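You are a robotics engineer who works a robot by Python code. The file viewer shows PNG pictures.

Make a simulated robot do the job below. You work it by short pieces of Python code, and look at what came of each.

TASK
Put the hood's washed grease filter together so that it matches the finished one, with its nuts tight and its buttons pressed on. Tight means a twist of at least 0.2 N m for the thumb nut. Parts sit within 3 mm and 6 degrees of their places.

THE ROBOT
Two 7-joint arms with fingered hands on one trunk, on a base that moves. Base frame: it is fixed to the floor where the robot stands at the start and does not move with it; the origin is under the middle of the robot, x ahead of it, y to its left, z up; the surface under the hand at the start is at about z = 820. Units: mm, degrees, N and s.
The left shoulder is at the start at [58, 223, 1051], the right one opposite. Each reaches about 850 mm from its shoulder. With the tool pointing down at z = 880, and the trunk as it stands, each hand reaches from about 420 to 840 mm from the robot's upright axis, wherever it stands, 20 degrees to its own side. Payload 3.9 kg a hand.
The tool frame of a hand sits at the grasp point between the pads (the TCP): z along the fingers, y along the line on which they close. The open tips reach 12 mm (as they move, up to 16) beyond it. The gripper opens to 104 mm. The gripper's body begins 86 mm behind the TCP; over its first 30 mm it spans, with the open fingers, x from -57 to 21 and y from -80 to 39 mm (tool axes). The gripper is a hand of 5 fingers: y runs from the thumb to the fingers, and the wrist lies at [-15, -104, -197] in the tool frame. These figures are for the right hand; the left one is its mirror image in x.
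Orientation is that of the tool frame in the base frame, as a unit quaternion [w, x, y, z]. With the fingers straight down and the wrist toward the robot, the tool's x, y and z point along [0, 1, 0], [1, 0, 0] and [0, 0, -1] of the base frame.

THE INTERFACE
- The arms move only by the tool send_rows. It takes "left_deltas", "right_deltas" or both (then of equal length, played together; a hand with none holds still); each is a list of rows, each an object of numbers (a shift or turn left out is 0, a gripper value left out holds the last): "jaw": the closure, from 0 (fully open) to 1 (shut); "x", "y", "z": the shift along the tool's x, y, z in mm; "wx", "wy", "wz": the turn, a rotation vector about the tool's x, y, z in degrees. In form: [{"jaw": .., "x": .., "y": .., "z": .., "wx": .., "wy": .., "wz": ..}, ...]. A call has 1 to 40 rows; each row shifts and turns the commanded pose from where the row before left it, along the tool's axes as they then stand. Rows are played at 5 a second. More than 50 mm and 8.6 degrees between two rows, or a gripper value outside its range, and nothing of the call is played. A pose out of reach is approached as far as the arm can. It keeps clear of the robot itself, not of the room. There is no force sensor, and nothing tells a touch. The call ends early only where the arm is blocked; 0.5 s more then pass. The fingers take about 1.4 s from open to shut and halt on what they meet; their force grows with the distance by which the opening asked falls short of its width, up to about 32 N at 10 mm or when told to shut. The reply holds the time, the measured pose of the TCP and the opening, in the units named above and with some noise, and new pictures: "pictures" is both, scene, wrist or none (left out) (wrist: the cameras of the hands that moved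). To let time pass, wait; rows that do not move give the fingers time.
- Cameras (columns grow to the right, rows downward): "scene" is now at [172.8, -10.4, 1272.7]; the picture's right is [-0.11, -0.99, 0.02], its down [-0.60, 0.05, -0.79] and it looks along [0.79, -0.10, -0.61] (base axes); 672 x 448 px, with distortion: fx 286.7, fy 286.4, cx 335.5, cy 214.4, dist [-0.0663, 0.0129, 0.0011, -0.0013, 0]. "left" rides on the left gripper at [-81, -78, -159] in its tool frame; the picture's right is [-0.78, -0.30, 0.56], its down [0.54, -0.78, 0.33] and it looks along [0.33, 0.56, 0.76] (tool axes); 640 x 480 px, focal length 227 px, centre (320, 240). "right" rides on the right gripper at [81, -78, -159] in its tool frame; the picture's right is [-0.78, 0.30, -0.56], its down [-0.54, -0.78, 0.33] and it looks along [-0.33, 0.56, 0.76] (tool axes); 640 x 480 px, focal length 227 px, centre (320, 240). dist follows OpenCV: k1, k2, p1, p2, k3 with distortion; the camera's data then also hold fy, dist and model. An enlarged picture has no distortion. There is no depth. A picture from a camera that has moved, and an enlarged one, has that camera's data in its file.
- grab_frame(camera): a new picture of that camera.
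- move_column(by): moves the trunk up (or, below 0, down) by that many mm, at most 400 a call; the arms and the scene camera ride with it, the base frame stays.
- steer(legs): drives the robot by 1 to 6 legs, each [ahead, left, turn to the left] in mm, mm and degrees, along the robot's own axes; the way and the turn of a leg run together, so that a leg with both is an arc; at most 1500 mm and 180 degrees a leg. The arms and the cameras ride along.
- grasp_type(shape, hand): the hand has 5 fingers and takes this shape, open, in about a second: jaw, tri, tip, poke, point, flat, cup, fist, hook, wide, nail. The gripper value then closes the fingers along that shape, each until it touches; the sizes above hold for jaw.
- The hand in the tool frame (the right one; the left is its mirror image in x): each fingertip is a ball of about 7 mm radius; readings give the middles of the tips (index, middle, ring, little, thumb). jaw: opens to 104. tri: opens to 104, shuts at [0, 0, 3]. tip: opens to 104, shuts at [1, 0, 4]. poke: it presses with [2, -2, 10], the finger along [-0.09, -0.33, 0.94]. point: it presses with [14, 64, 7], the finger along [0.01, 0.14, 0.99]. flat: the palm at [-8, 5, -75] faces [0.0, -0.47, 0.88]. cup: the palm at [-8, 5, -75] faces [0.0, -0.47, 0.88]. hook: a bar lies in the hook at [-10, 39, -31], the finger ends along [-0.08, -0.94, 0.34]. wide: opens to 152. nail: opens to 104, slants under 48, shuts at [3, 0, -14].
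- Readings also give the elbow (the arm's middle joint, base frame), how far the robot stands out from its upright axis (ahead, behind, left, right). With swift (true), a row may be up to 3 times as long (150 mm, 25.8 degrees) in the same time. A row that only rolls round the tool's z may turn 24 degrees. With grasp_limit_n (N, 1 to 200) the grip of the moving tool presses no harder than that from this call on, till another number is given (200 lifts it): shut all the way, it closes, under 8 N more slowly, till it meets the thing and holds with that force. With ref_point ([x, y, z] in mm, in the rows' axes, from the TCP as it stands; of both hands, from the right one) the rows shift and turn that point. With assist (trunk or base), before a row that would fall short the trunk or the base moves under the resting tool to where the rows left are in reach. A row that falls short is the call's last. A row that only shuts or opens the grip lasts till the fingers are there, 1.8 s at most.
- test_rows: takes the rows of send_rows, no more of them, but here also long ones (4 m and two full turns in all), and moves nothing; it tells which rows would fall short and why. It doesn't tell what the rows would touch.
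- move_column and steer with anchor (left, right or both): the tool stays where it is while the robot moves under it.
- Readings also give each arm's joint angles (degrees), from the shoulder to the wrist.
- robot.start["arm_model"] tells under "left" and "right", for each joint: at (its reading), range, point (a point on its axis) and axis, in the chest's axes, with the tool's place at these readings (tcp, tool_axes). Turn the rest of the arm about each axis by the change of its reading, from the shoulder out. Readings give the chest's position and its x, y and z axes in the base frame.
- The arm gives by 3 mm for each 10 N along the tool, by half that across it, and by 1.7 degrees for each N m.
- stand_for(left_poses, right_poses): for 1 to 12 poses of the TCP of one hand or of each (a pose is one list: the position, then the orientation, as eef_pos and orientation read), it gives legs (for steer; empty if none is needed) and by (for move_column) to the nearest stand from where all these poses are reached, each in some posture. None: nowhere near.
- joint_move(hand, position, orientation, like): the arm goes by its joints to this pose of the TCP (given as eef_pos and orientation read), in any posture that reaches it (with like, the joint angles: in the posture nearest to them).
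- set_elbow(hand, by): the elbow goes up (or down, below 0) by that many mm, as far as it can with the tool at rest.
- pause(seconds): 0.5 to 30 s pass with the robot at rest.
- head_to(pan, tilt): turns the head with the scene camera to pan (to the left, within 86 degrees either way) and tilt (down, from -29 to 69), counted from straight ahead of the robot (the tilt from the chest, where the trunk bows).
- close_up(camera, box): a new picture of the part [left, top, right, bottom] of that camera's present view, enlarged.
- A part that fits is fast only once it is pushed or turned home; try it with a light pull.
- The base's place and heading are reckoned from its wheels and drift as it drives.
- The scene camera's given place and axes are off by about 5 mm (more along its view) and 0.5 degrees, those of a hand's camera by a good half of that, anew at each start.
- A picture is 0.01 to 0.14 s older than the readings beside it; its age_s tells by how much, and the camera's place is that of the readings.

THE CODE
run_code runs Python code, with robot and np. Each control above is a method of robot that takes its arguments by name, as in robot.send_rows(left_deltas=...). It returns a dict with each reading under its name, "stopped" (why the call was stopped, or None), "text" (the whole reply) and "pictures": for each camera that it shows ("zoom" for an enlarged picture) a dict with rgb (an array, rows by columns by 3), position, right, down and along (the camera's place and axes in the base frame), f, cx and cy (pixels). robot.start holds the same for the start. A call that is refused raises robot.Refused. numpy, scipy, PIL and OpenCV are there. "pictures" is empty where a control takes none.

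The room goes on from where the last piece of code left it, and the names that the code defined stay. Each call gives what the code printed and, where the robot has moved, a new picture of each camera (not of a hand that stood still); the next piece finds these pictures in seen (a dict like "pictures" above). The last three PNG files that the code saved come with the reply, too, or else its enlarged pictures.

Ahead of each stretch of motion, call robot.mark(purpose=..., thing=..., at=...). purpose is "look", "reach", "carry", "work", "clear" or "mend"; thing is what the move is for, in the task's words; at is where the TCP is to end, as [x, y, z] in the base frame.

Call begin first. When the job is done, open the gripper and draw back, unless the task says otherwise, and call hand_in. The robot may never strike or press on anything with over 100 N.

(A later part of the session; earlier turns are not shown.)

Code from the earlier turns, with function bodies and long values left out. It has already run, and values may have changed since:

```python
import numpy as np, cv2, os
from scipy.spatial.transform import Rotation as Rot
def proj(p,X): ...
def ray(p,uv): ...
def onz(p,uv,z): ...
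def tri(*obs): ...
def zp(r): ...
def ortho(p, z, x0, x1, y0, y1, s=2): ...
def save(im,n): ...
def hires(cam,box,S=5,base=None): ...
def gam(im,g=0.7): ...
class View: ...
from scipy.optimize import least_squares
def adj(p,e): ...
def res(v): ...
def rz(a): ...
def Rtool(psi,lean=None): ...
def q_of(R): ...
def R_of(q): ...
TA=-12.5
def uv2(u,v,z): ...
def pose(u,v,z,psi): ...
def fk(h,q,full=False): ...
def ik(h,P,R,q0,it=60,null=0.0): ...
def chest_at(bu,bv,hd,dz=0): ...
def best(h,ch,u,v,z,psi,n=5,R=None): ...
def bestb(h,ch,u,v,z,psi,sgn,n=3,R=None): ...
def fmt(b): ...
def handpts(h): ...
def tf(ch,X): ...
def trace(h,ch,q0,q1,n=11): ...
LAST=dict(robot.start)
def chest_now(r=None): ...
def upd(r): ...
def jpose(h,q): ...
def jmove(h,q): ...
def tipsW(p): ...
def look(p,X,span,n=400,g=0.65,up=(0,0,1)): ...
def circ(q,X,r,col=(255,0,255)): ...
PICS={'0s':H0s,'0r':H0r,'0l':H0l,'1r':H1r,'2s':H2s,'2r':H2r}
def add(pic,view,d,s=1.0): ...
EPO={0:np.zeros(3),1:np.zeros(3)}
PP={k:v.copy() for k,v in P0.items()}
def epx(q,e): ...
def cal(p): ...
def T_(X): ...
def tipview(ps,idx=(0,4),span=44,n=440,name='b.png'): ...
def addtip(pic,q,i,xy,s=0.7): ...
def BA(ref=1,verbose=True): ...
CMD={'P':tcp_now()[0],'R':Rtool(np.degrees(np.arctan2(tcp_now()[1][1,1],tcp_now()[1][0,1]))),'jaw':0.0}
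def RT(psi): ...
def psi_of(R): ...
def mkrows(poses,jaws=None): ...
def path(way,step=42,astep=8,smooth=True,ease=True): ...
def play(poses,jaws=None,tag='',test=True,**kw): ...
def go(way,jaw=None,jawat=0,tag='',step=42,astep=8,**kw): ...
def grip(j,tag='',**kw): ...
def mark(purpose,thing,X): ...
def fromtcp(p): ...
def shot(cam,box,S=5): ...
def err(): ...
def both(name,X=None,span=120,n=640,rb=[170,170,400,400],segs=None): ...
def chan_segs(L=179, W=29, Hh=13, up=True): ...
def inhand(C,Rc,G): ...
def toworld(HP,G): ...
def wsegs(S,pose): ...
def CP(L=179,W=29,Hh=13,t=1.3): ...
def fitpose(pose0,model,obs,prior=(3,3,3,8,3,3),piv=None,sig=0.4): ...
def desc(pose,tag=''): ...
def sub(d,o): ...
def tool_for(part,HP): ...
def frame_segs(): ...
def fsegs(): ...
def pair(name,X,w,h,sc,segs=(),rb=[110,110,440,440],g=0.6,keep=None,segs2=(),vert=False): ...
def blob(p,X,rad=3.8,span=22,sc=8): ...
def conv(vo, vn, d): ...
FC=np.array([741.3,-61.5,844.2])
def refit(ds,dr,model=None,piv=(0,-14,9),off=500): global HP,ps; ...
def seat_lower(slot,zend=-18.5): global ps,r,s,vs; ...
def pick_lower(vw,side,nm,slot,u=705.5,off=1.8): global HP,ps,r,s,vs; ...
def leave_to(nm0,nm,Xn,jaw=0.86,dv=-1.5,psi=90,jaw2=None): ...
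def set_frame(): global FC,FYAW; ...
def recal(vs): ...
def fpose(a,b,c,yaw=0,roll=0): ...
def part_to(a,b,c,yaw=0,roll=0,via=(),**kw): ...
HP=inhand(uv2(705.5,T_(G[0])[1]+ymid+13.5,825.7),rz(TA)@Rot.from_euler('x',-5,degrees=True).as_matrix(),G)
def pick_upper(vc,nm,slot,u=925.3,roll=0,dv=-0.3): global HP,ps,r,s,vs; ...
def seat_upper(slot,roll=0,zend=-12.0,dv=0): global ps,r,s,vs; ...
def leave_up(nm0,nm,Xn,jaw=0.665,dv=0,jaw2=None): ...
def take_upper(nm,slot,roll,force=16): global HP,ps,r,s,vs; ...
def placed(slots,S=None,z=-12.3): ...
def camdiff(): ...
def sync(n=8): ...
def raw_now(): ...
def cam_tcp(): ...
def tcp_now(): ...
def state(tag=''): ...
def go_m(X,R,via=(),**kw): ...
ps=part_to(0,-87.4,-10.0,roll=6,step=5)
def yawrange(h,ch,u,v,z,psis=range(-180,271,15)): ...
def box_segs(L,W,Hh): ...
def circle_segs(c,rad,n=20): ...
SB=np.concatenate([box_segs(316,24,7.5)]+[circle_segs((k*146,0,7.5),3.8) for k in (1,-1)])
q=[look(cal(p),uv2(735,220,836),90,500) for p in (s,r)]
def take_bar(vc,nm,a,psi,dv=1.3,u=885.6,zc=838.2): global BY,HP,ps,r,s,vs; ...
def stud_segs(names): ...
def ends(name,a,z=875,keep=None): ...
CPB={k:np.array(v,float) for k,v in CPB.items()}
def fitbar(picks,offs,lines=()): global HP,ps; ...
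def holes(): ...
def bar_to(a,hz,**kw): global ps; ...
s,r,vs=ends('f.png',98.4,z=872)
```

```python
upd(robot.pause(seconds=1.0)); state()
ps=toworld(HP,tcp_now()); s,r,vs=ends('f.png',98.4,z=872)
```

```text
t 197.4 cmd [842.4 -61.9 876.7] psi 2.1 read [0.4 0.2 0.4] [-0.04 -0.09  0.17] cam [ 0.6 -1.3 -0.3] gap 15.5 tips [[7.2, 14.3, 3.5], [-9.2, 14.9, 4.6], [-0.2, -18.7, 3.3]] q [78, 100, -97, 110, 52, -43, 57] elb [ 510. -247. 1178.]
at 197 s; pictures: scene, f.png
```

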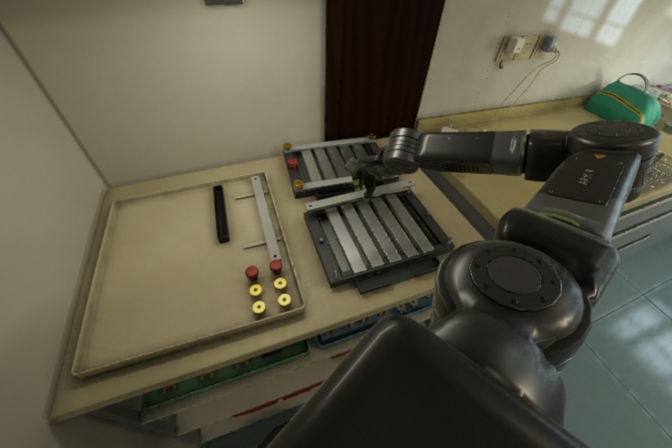

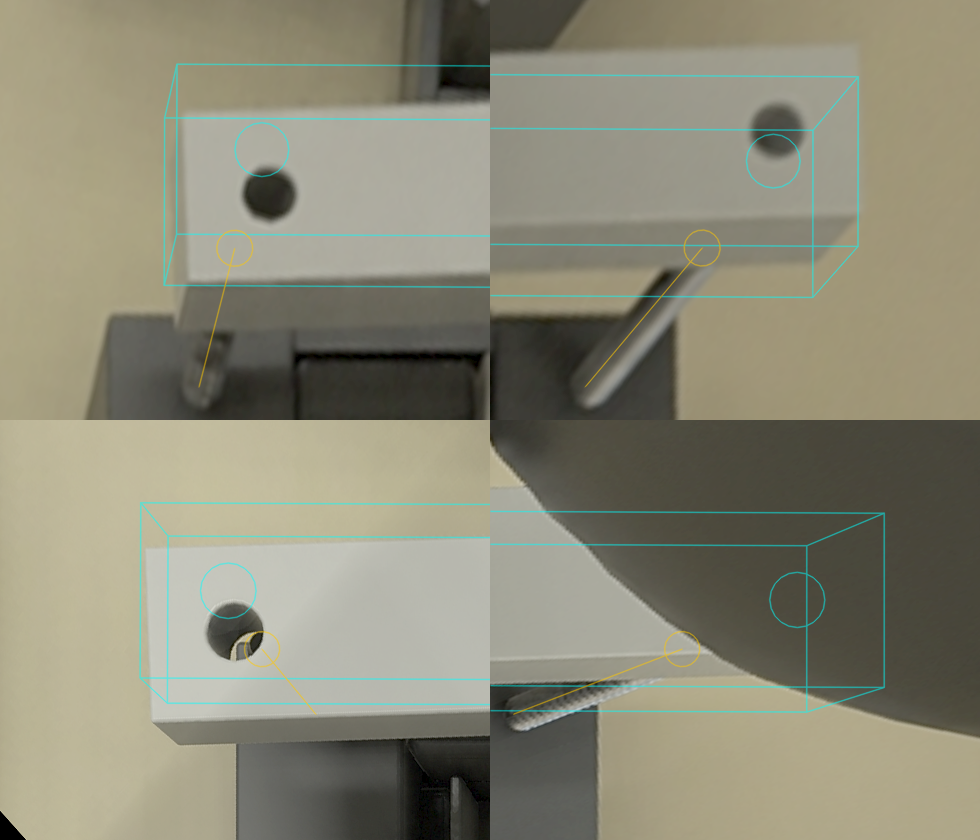

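```python
print('left edge predicted',vs[2].pix(fpose(92,159.65,0)[0]),'right edge',vs[3].pix(fpose(92,-159.65,0)[0])+[490,0])
oL=236-vs[2].pix(fpose(92,159.65,0)[0])[0]
fitbar([dict(hn=(269,194),nlT=(184,115),nrT=(190,283),nrb=(177,331)),dict(hf=(777,130),flT=(858,44),frT=(858,213),frb=(813,262)),dict(hn=(234,631),nlT=(146,549),nrT=(153,722),nrb=(179,745)),{}],
       [(4,1),(5,1),(oL,2),(8,2)],lines=[(3,'nrT','frT',(495,659)),(3,'nrT','frT',(700,652)),(2,'nrT','frT',(485,711)),(2,'nlT','flT',(485,538))])
def slow(X,R,n):
    P0,R0=CMD['P'],CMD['R']; P1=rz(TA)@np.asarray(X,float); w=Rot.from_matrix(R@R0.T).as_rotvec()
    t=np.linspace(0,1,n+1)[1:]; t=3*t**2-2*t**3
    return play([(P0+(P1-P0)*k,Rot.from_rotvec(w*k).as_matrix()@R0) for k in t])
def bar_to(a,hz,n=6,d=(0,0)):
    global ps
    L,Rr=(PP['sFL'],PP['sFR']) if a>0 else (PP['sNL'],PP['sNR']); c=(L+Rr)/2+uv2(d[0],d[1],hz); dd=(Rr-L)*(1 if BY<0 else -1)
    X,R=tool_for((c,rz(np.degrees(np.arctan2(dd[1],dd[0])))),HP); P,Rm=tcp_now()
    slow(X-T_(P-CMD['P']),CMD['R']@Rm.T@R,n); ps=toworld(HP,tcp_now()); holes()
bar_to(98.4,2.5,n=7)
s,r,vs=ends('f.png',98.4,z=872)
```

```text
left edge predicted [235.2842478 334.6255101] right edge [591.93493514 334.59437051]
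fit [ 0.74  0.43 -1.22  0.21  0.11  2.18] res [ 0.  -1.  -0.8 -2.  -0.9 -1.1 -0.8  0.1 -1.6 -0.4 -1.  -0.8  1.4 -0.5
  1.1  0.6  1.8  1.5  0.3 -0.1  0.   0.5  0.3  0.6 -0.7 -0.8 -0.6  0.1]
   hole (underside) - sFL [-3.5 -1.3  4.2]
   hole (underside) - sFR [ 6.8 -1.1  2.8]
 t 198.9 cmd [840.8 -60.6 875.7] psi 0.1 read [ 0.4 -0.9 -0.7] [-0.01 -0.13  0.08] cam [ 1.6 -0.4 -0.6] gap 15.5 tips [[7.2, 14.3, 3.5], [-9.2, 14.9, 4.6], [-0.2, -18.7, 3.3]] q [78, 99, -97, 111, 50, -45, 60] elb [ 509. -244. 1180.]
   hole (underside) - sFL [ 0.2 -0.1  2.4]
   hole (underside) - sFR [ 0.2 -0.   2. ]
at 199 s; pictures: scene, f.png
```

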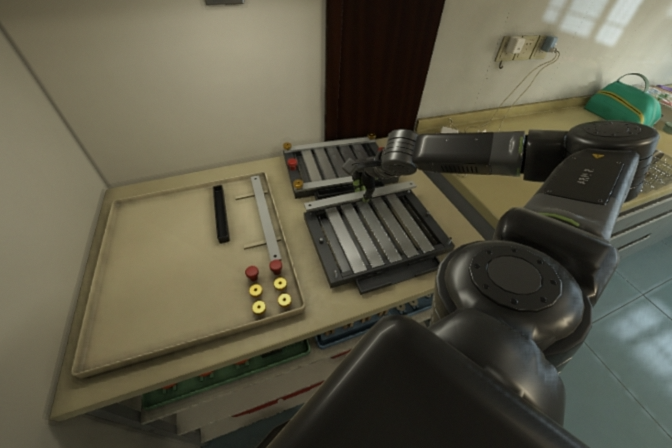

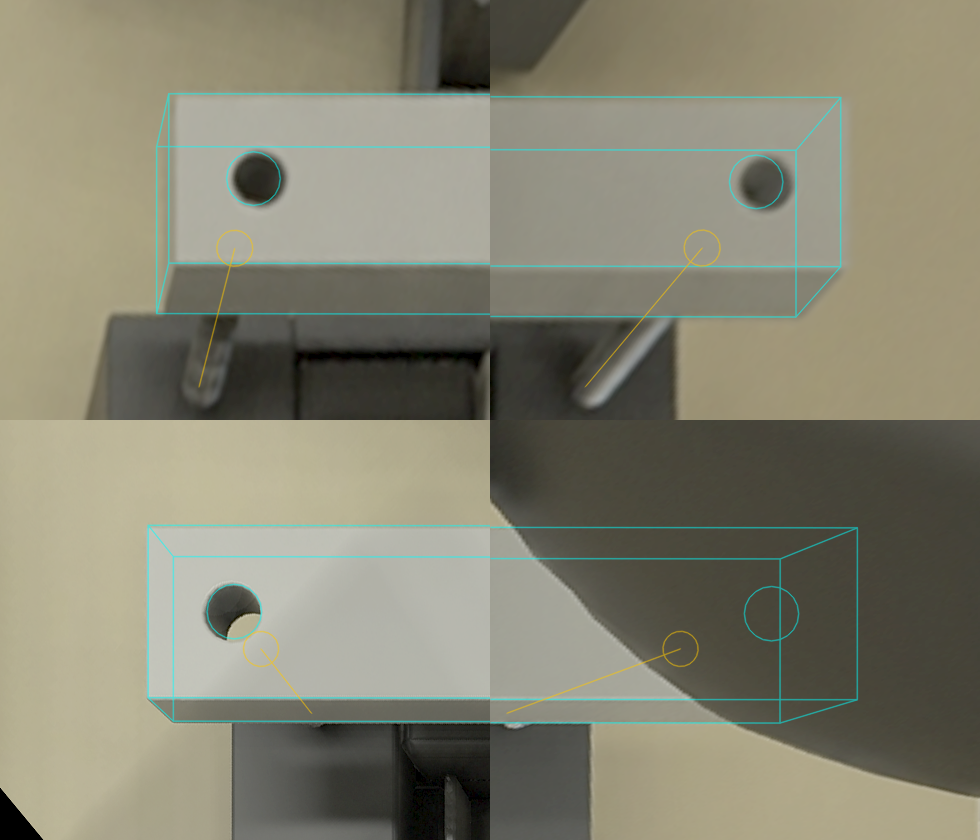

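```python
slow(T_(CMD['P'])-[0,0,9],CMD['R'],6); ps=toworld(HP,tcp_now()); holes()
s,r,vs=ends('f.png',98.4,z=866)
```

```text
t 200.4 cmd [840.8 -60.6 866.7] psi 0.1 read [ 2.   0.5 -1.1] [-0.01 -0.13  0.24] cam [ 2.2  0.1 -0.7] gap 15.5 tips [[7.2, 14.3, 3.5], [-9.2, 14.9, 4.6], [-0.2, -18.7, 3.3]] q [78, 98, -98, 111, 48, -44, 62] elb [ 517. -243. 1177.]
   hole (underside) - sFL [ 1.3  0.5 -7.1]
   hole (underside) - sFR [ 2.   0.6 -7.6]
at 200 s; pictures: scene, right, f.png
```

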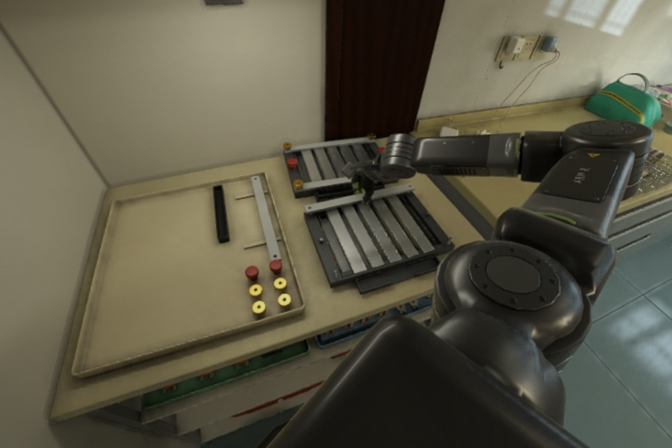

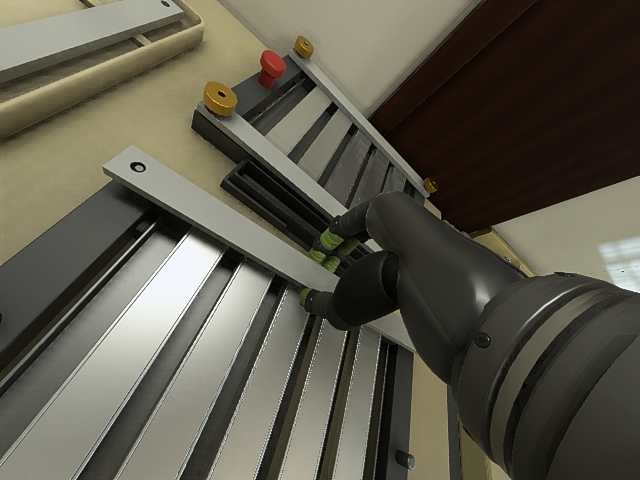

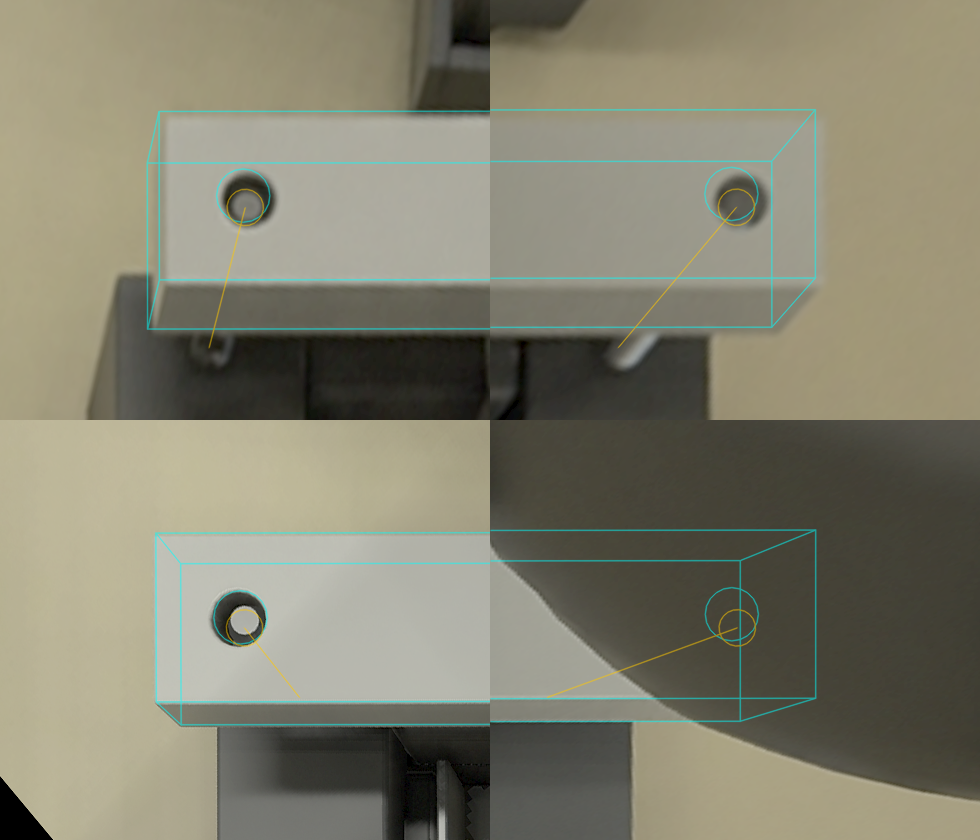

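```python
slow(T_(CMD['P'])-[0.5,0,9.0],CMD['R'],4)
X=T_(CMD['P']); mark('clear','first clamp bar',(X[0],X[1],890))
grip(0.69,tag='open')
mark('reach','black drip trough',(926,303.8,846))
go([((X[0],X[1],X[2]+22),None),((X[0]+5,X[1]+25,900),5),((915,265,900),90),((926,303.8,864),90)],step=42)
STR=box_segs(197,24.6,20.5)
s,r,vs=pair('h.png',(926,304,846.5),100,240,4.2,wsegs(STR,(uv2(926,303.8,826),rz(TA))))
```

```text
t 201.5 cmd [840.3 -60.6 857.7] psi 0.1 read [1.  0.3 1.6] [ 0.08 -0.21  0.24] cam [2.2 0.4 1.9] gap 15.9 tips [[7.2, 14.3, 3.5], [-9.2, 14.9, 4.6], [-1.0, -19.6, 3.0]] q [77, 98, -99, 110, 47, -43, 64] elb [ 515. -240. 1177.]
open t 203.0 cmd [840.3 -60.6 857.7] psi 0.1 read [1.5 0.1 1.5] [ 0.15 -0.12  0.25] cam [2.7 0.4 1.9] gap 35.6 tips [[9.0, 24.4, 3.6], [-8.7, 22.6, 3.1], [0.0, -25.5, 2.7]] q [77, 98, -99, 110, 47, -43, 63] elb [ 514. -241. 1178.]
 t 206.7 cmd [926.  303.8 864. ] psi 90.0 read [ 1.3 -0.5  1.3] [ 0.01 -0.11  0.1 ] cam [ 0.9 -1.7  0.5] gap 32.0 tips [[9.0, 24.4, 3.6], [-8.7, 22.6, 3.1], [0.5, -24.8, 3.0]] q [78, 38, -83, 51, 114, -60, -60] elb [ 702.   19. 1107.]
at 207 s; pictures: scene, right, h.png
```

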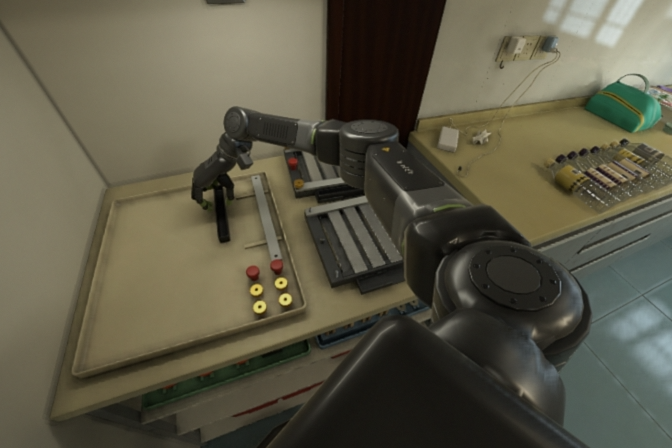

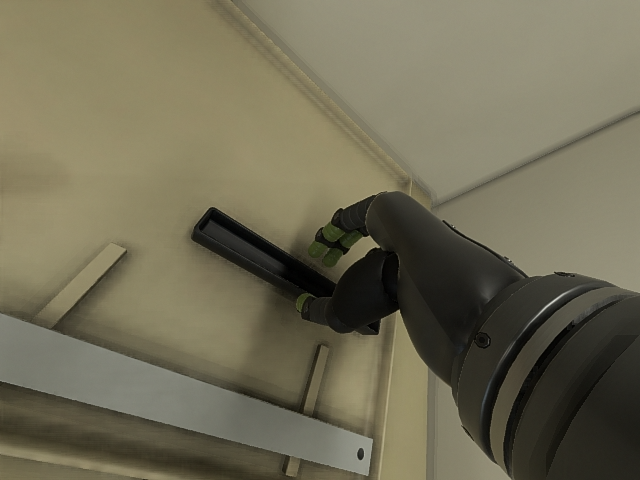

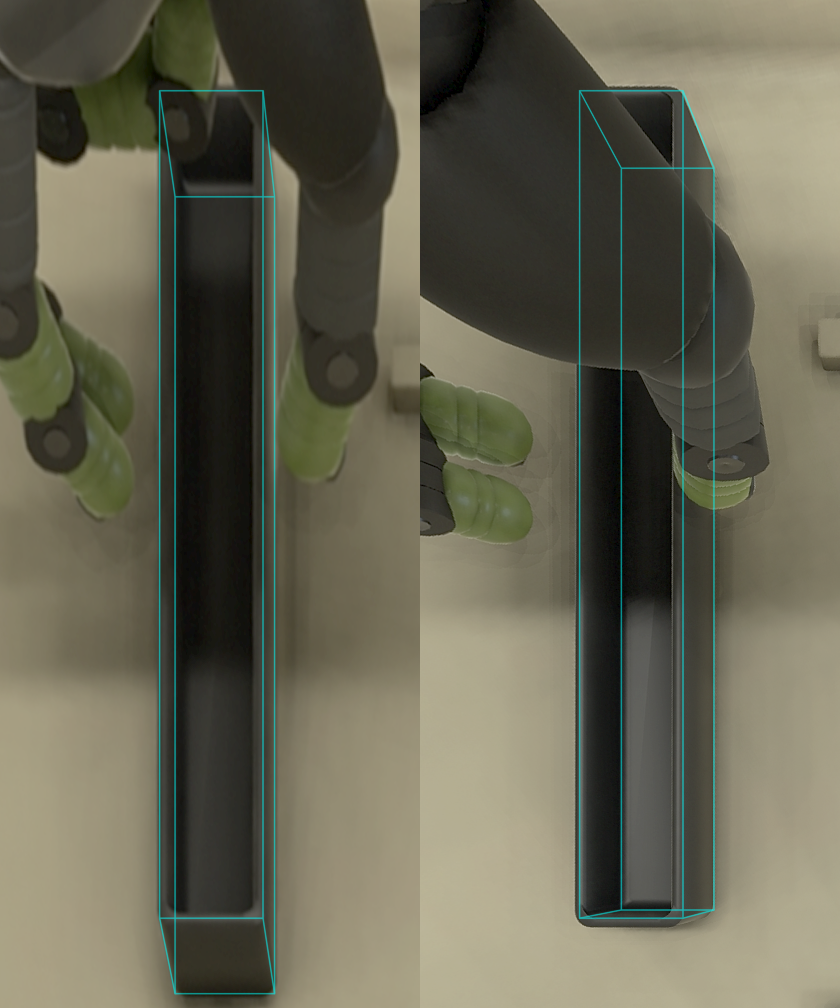

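```python
c0r=epx(cal(PICS['0r']),EPO[0]); c0s=epx(cal(PICS['0s']),EPO[0]); c0l=epx(cal(PICS['0l']),EPO[0])
VH=[View(p,835,uv2(615,-61.2,0),240,60,5,TA) for p in (c0r,c0l,c0s)]
save(np.vstack([v.show(None,0.55) for v in VH]),'a.png')
```

```text
at 207 s; pictures: a.png
```

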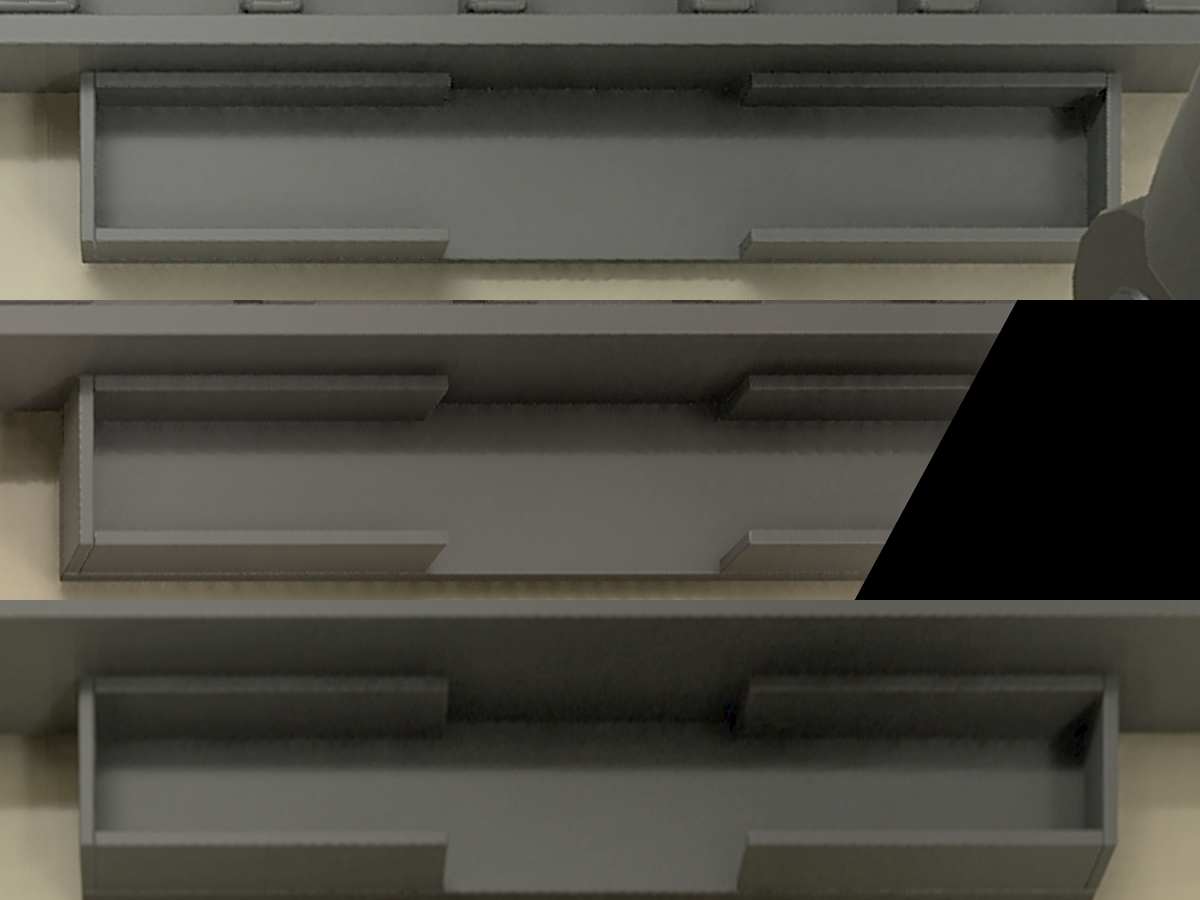

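```python
STR=box_segs(199.5,24.8,20.5)
go([((925,304.5,845.0),90)],step=8)
grip(1.0,grasp_limit_n=14)
G=tcp_now(); tp=np.array(LAST['right_fingertips']); ymid=((tp[0,1]+tp[1,1])/2+tp[4,1])/2
assert 31<(tp[0,1]+tp[1,1])/2-tp[4,1]<42
HP=inhand(uv2(925.4,T_(G[0])[1]+ymid,826),rz(TA),G)
HA=613.2-FC[0]+0.9
X,R=tool_for(fpose(HA,0,4,90,-15),HP); X0=T_(CMD['P']); print(X)
mark('carry','black drip trough',X-[0,0,18])
go([((X0[0],X0[1],X0[2]+25),None),((X0[0]-15,X0[1]-15,908),95),((X[0]+15,X[1]+25,905),R),(X,R)],step=40,astep=7)
ps=toworld(HP,tcp_now()); desc(ps)
SH=np.concatenate([box_segs(28.4,202.6,9.5)])+[HA-0.9,0,-18.7]
s,r,vs=pair('f.png',(612,-61.2,855),250,90,5,wsegs(STR,ps),segs2=np.concatenate([wsegs(SH,fpose(0,0,0)),fsegs()[:4]]),vert=True)
```

```text
t 207.6 cmd [925.  304.5 845. ] psi 90.0 read [ 1.6 -1.1 -0.2] [ 0.01 -0.11 -0.02] cam [ 1.1 -1.2 -0.1] gap 32.0 tips [[9.0, 24.4, 3.6], [-8.7, 22.6, 3.1], [0.5, -24.8, 3.0]] q [74, 36, -81, 47, 113, -59, -63] elb [ 698.   29. 1102.]
 t 208.9 cmd [925.  304.5 845. ] psi 90.0 read [ 1.1 -0.9 -0.4] [ 0.01 -0.11 -0.02] cam [ 0.7 -1.  -0.3] gap 22.6 tips [[8.3, 18.2, 4.0], [-9.2, 17.8, 5.0], [0.3, -18.2, 3.0]] q [74, 36, -81, 47, 113, -58, -63] elb [ 698.   29. 1102.]
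[609.12668031 -61.11634521 866.54276446]
 t 213.6 cmd [609.1 -61.1 866.5] psi 180.0 read [ 2.3  0.7 -1.6] [ 0.13 -0.02 -0.26] cam [ 3.1 -1.2 -2.1] gap 22.1 tips [[8.3, 18.2, 4.0], [-9.2, 17.8, 5.0], [0.3, -18.2, 3.0]] q [70, 105, -93, 128, 97, -81, -131] elb [ 482. -254. 1203.]
 centre [616.6 -61.3 846.7] roll,pitch,yaw [-11.74 -11.81  89.19]
at 214 s; pictures: scene, right, f.png
```

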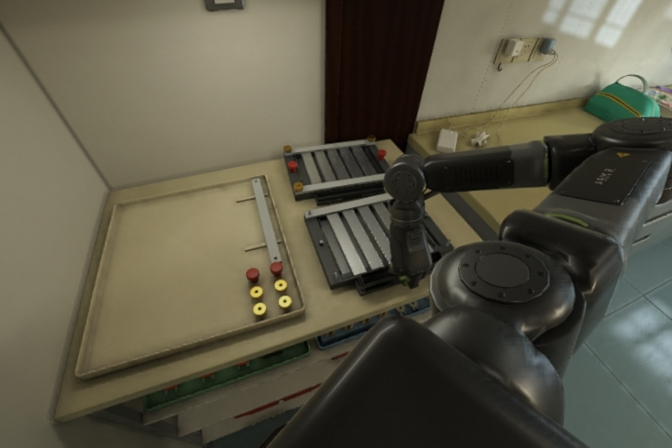

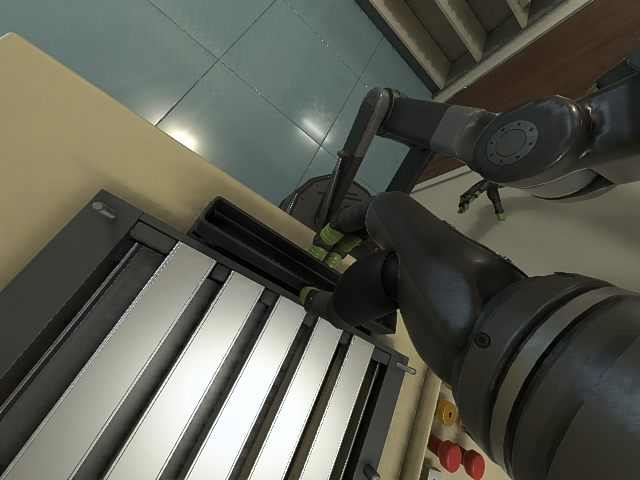

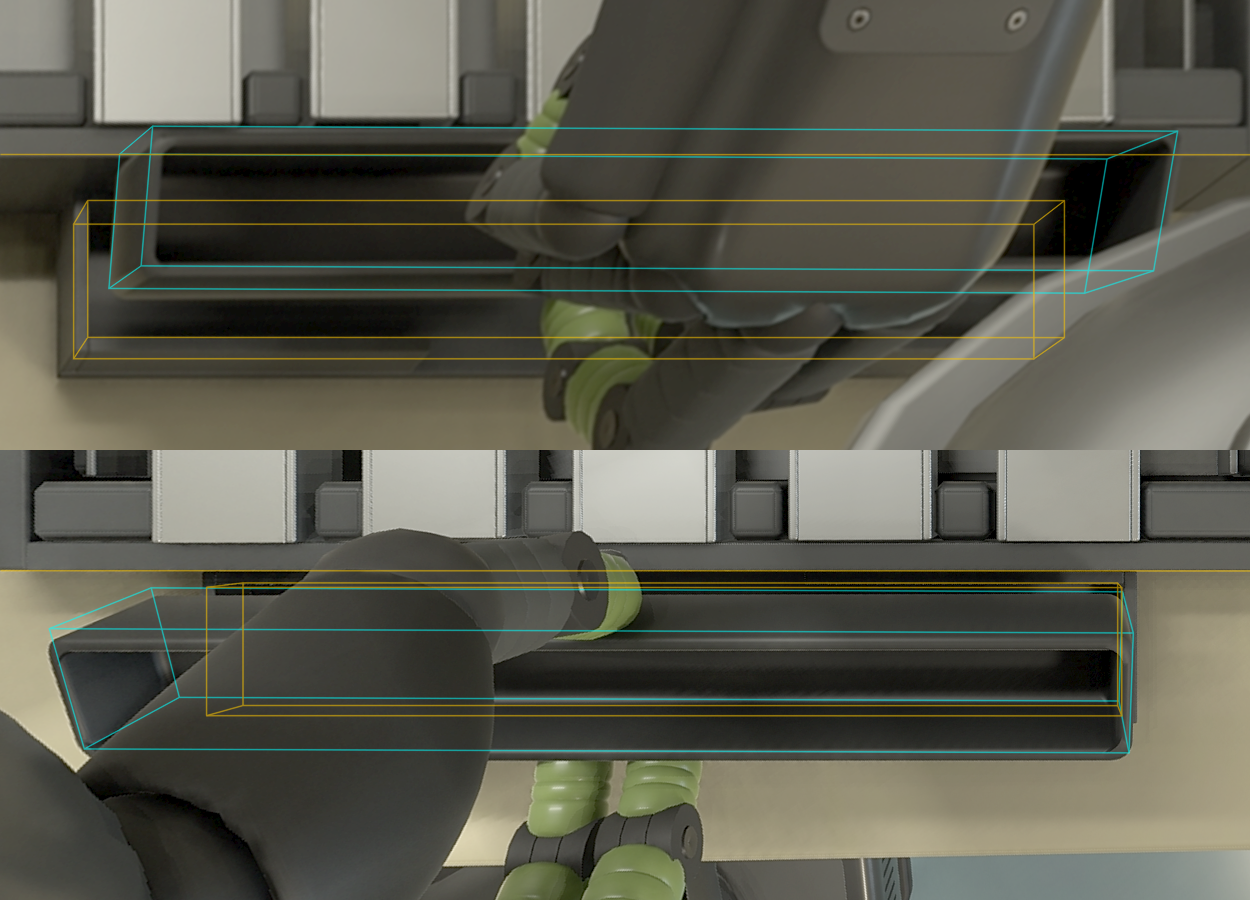

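```python
HP=inhand(ps[0]+uv2(-1.3,0,0),rz(0.15)@ps[1],tcp_now())
X=T_(CMD['P'])
go([(X+[-1.4,0,-6],None),(X+[-1.4,0,-16.0],None)],step=4.5)
ps=toworld(HP,tcp_now()); desc(ps)
s,r,vs=pair('f.png',(612,-61.2,840),250,90,5,wsegs(STR,ps),vert=True)
```

```text
t 214.8 cmd [607.7 -61.1 850.5] psi 180.0 read [1.6 1.  0.3] [ 0.09 -0.28 -0.36] cam [ 1.6 -1.2  0.9] gap 21.8 tips [[8.3, 18.2, 4.0], [-8.6, 17.8, 3.2], [1.0, -18.4, 3.0]] q [69, 104, -95, 127, 95, -78, -131] elb [ 485. -252. 1201.]
 centre [612.2 -61.2 832.6] roll,pitch,yaw [-11.82 -11.89  89.45]
at 215 s; pictures: scene, right, f.png
```

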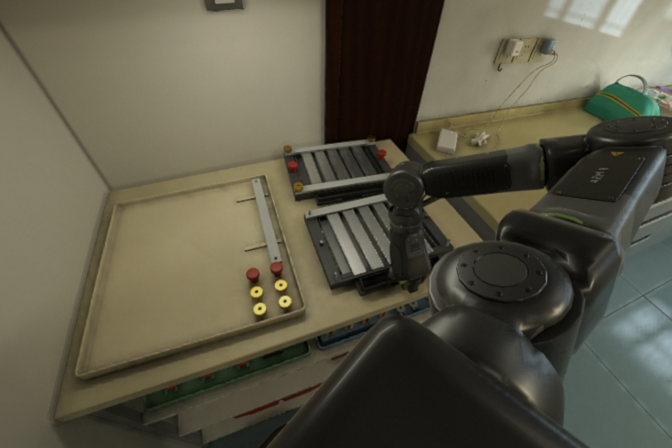

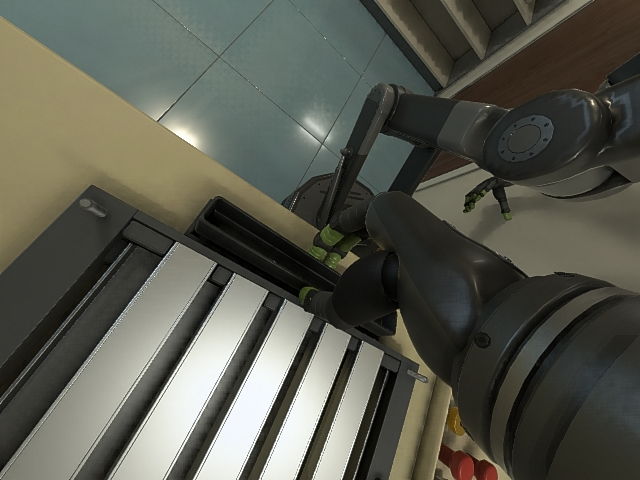

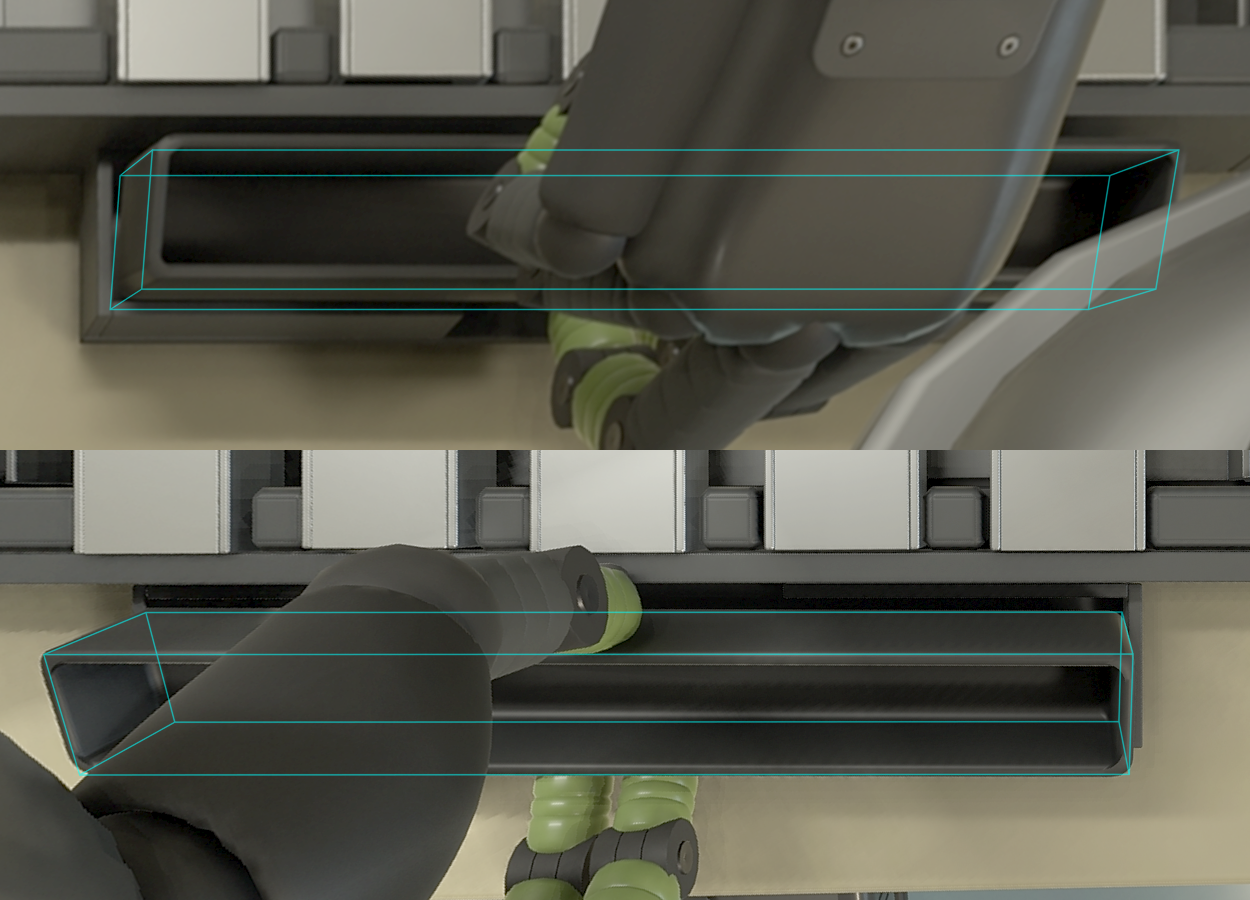

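```python
X=T_(CMD['P']); mark('clear','black drip trough',(X[0],X[1],900))
grip(0.70,tag='open')
mark('reach','second clamp bar',(885.6,197.5,840))
go([((X[0]-3,X[1],X[2]+20),None),((X[0]+15,X[1]+20,905),175),((865,170,900),90),((885.6,197.8,858),90)],step=42)
s,r,vs=pair('h.png',(885,196,840.5),110,350,3.2,wsegs(SB,(uv2(885.6,196.2,833),rz(TA))))
```

```text
open t 216.3 cmd [607.7 -61.1 850.5] psi 180.0 read [0.7 0.8 0.1] [-0.05  0.12 -0.29] cam [ 0.8 -0.2 -2. ] gap 31.5 tips [[9.0, 21.6, 4.1], [-8.3, 22.4, 4.2], [0.6, -23.7, 3.4]] q [68, 104, -95, 127, 95, -78, -131] elb [ 488. -251. 1204.]
 t 220.4 cmd [885.6 197.8 858. ] psi 90.0 read [ 1.8 -0.   1.6] [ 0.13 -0.1  -0.02] cam [ 2.9 -0.4  1.7] gap 31.4 tips [[9.0, 22.9, 3.5], [-9.2, 23.4, 3.7], [-0.2, -22.9, 3.6]] q [74, 57, -85, 71, 117, -56, -62] elb [ 672.  -88. 1121.]
at 220 s; pictures: scene, right, h.png
```

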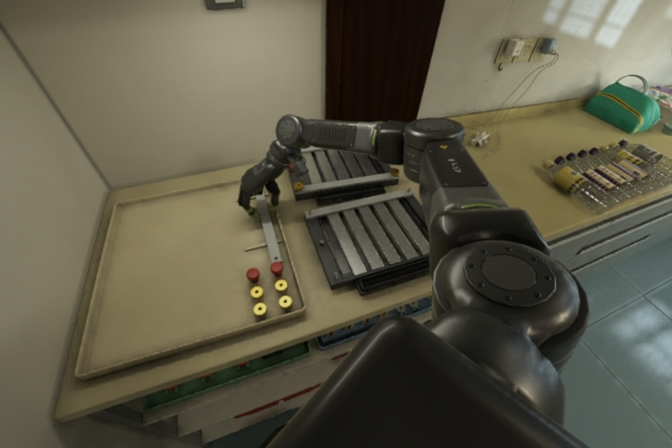

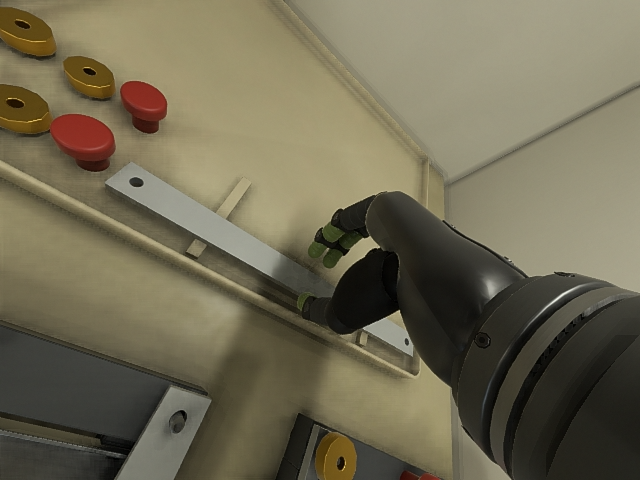

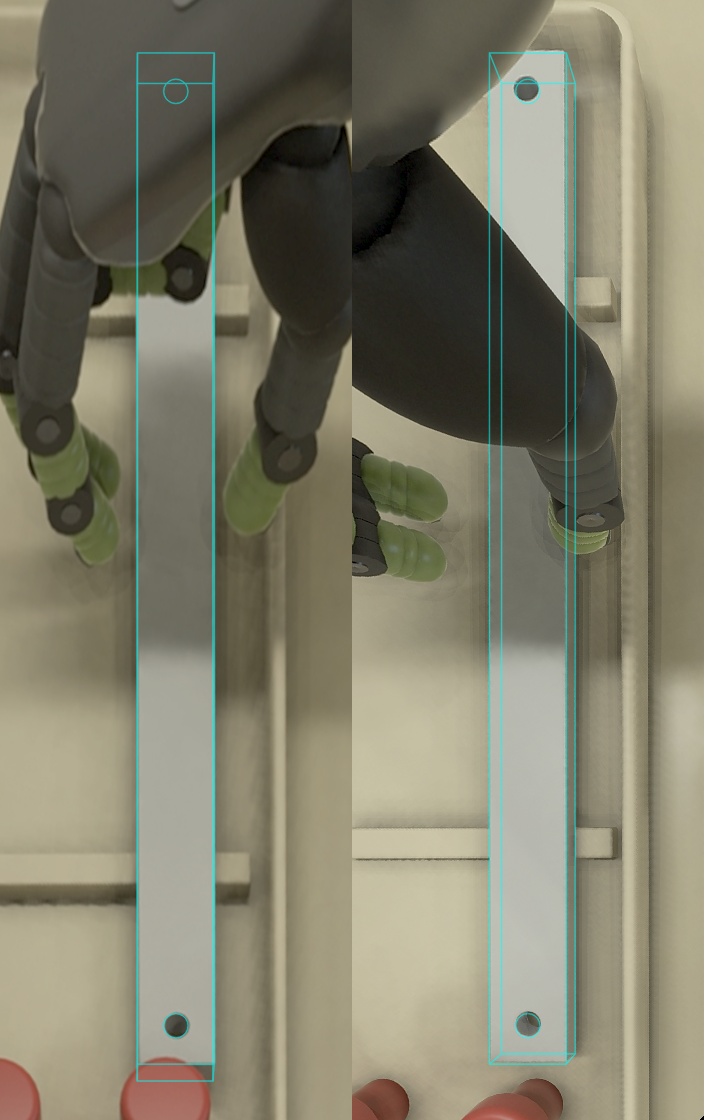

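```python
def take_bar2(nm,a,psi):
    global HP,ps,s,r,vs,BY
    assert T_(raw_now()[0])[2]<842.5
    grip(1.0,grasp_limit_n=22)
    G=tcp_now(); tp=np.array(LAST['right_fingertips']); ymid=((tp[0,1]+tp[1,1])/2+tp[4,1])/2
    assert 31<(tp[0,1]+tp[1,1])/2-tp[4,1]<41
    HP=inhand(uv2(885.6,T_(G[0])[1]+ymid,833),rz(TA),G); BY=psi-90
    X,R=tool_for(fpose(a,0,30,BY),HP); X0=T_(CMD['P'])
    mark('carry',nm,X-[0,0,26])
    go([((X0[0],X0[1],X0[2]+22),None),((X0[0]-5,X0[1]-8,902),None),((X[0]+3,X[1]+8,903),R),(X+[0,0,14],R),(X,R)],step=30,astep=6)
    upd(robot.pause(seconds=0.6))
    ps=toworld(HP,tcp_now()); desc(ps)
go([((884.3,199.0,849),None),((884.3,199.6,845.5),None),((884.3,204,842.5),None),((884.3,206,838.3),None)],step=4.5)
take_bar2('second clamp bar',-97.6,180)
def ends(name,a,z=875,keep=None):
    ims=[];out=[]
    s=shot('scene',[290,180,470,310],6) if keep is None else keep[0]; r=shot('right',[40,100,470,440],4) if keep is None else keep[1]
    for p in (s,r):
        row=[]
        for b in (146.1,-146.1):
            v=View(cal(p),z,fpose(a,b,0)[0],70,60,7,TA); out.append(v)
            im0=gam(v.im,0.6); im=v.show(None,0.6,segs=wsegs(SB,ps))
            for A,B in np.concatenate([stud_segs(['sFL','sFR'] if a>0 else ['sNL','sNR']),fsegs()[:4]]):
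                A_2,B_2=v.pix(np.array([A,B])); cv2.line(im,tuple((A_2*16).astype(int)),tuple((B_2*16).astype(int)),(255,200,0),1,cv2.LINE_AA,4)
            row.append(cv2.addWeighted(im,0.55,im0,0.45,0))
        ims.append(np.hstack(row))
    save(np.vstack(ims),name); return s,r,out
s,r,vs=ends('f.png',-97.6,z=872)
```

```text
t 222.6 cmd [884.3 206.  838.3] psi 90.0 read [ 1.9 -0.   1.4] [ 0.13 -0.1  -0.02] cam [1.3 0.3 0.4] gap 27.9 tips [[9.0, 22.9, 3.5], [-9.2, 23.4, 3.7], [0.5, -23.2, 4.9]] q [72, 56, -85, 70, 117, -54, -62] elb [ 673.  -83. 1112.]
 t 223.7 cmd [884.3 206.  838.3] psi 90.0 read [ 1.6 -0.4  0.5] [ 0.13 -0.1  -0.02] cam [ 0.2  0.2 -0.8] gap 18.8 tips [[9.0, 14.4, 3.2], [-8.9, 14.1, 4.2], [0.4, -18.7, 3.1]] q [72, 56, -85, 70, 117, -54, -62] elb [ 673.  -83. 1112.]
 t 228.9 cmd [641.5 -62.  879.6] psi 180.0 read [ 0.4  0.7 -0.2] [-0.17  0.17 -0.1 ] cam [-0.1 -1.  -0.8] gap 15.9 tips [[9.0, 14.4, 3.2], [-10.8, 13.3, 3.0], [1.5, -19.9, 4.2]] q [66, 94, -84, 111, 110, -98, -137] elb [ 535. -231. 1181.]
 centre [643.8 -61.2 874.2] roll,pitch,yaw [2.000e-02 4.000e-02 8.995e+01]
at 230 s; pictures: scene, right, f.png
```

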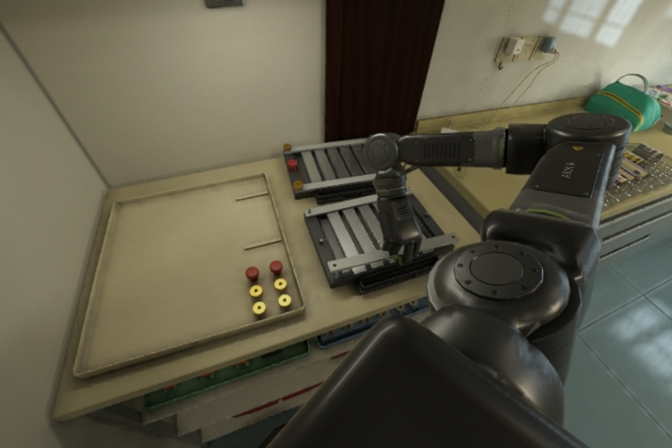

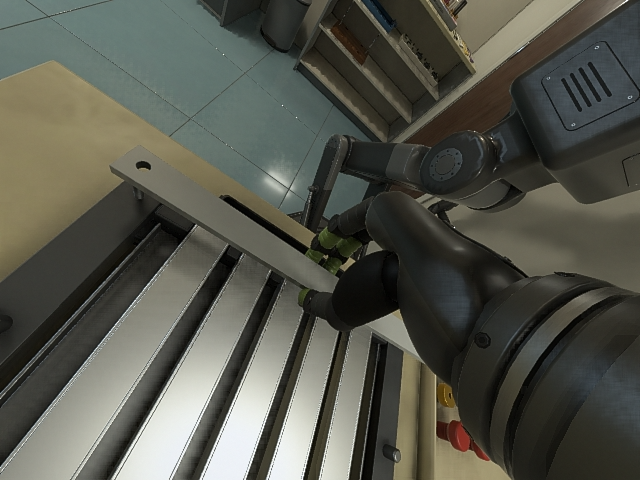

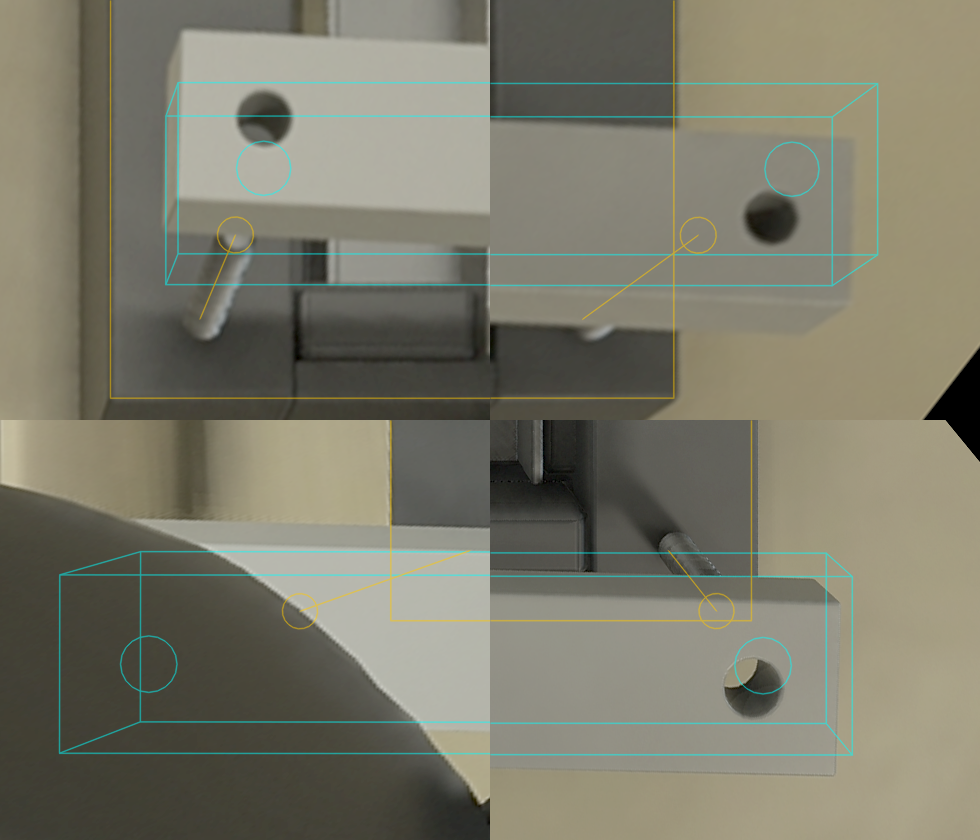

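```python
fitbar([dict(hf=(264,118),frT=(182,30),flT=(177,199),flb=(164,232)),dict(hn=(771,217),nrT=(856,138),nlT=(851,302),nlb=(806,334)),{},dict(hn=(752,688),nrT=(839,602),nrb=(814,579),nlT=(835,775))],
       [(3,2),(4,1),(0,-2),(7,-2)],lines=[(2,'nrT','frT',(210,545)),(2,'nrT','frT',(485,553)),(2,'nrb','frb',(140,519)),(2,'nlT','flT',(470,731)),(3,'nlT','flT',(495,768))])
bar_to(-97.6,3,n=8)
s,r,vs=ends('f.png',-97.6,z=872)
```

```text
fit [ 1.18 -0.23 -0.02  0.68 -1.18 -1.98] res [ 0.1  0.1 -0.  -0.5 -0.3  0.2 -0.5  0.2 -0.5 -0.5 -0.3 -0.9  0.   1.1
 -0.5  0.6  0.5 -0.5  0.9 -0.2  0.4 -0.5  0.4  1.  -0.2 -0.6 -0.2  1.1
  0.7]
   hole (underside) - sNR [-4.9  0.9  5.2]
   hole (underside) - sNL [ 5.4  1.1 11. ]
 t 231.4 cmd [641.3 -63.  874.5] psi 182.0 read [ 0.5  1.1 -0.3] [ 0.05 -0.11 -0.23] cam [ 0.6 -0.7 -1. ] gap 16.1 tips [[9.3, 14.4, 4.2], [-10.8, 13.3, 3.0], [0.7, -18.9, 2.6]] q [65, 94, -84, 112, 108, -97, -137] elb [ 538. -229. 1179.]
   hole (underside) - sNR [ 0.1 -0.1  2.8]
   hole (underside) - sNL [0.3 0.4 3. ]
at 231 s; pictures: scene, right, f.png
```

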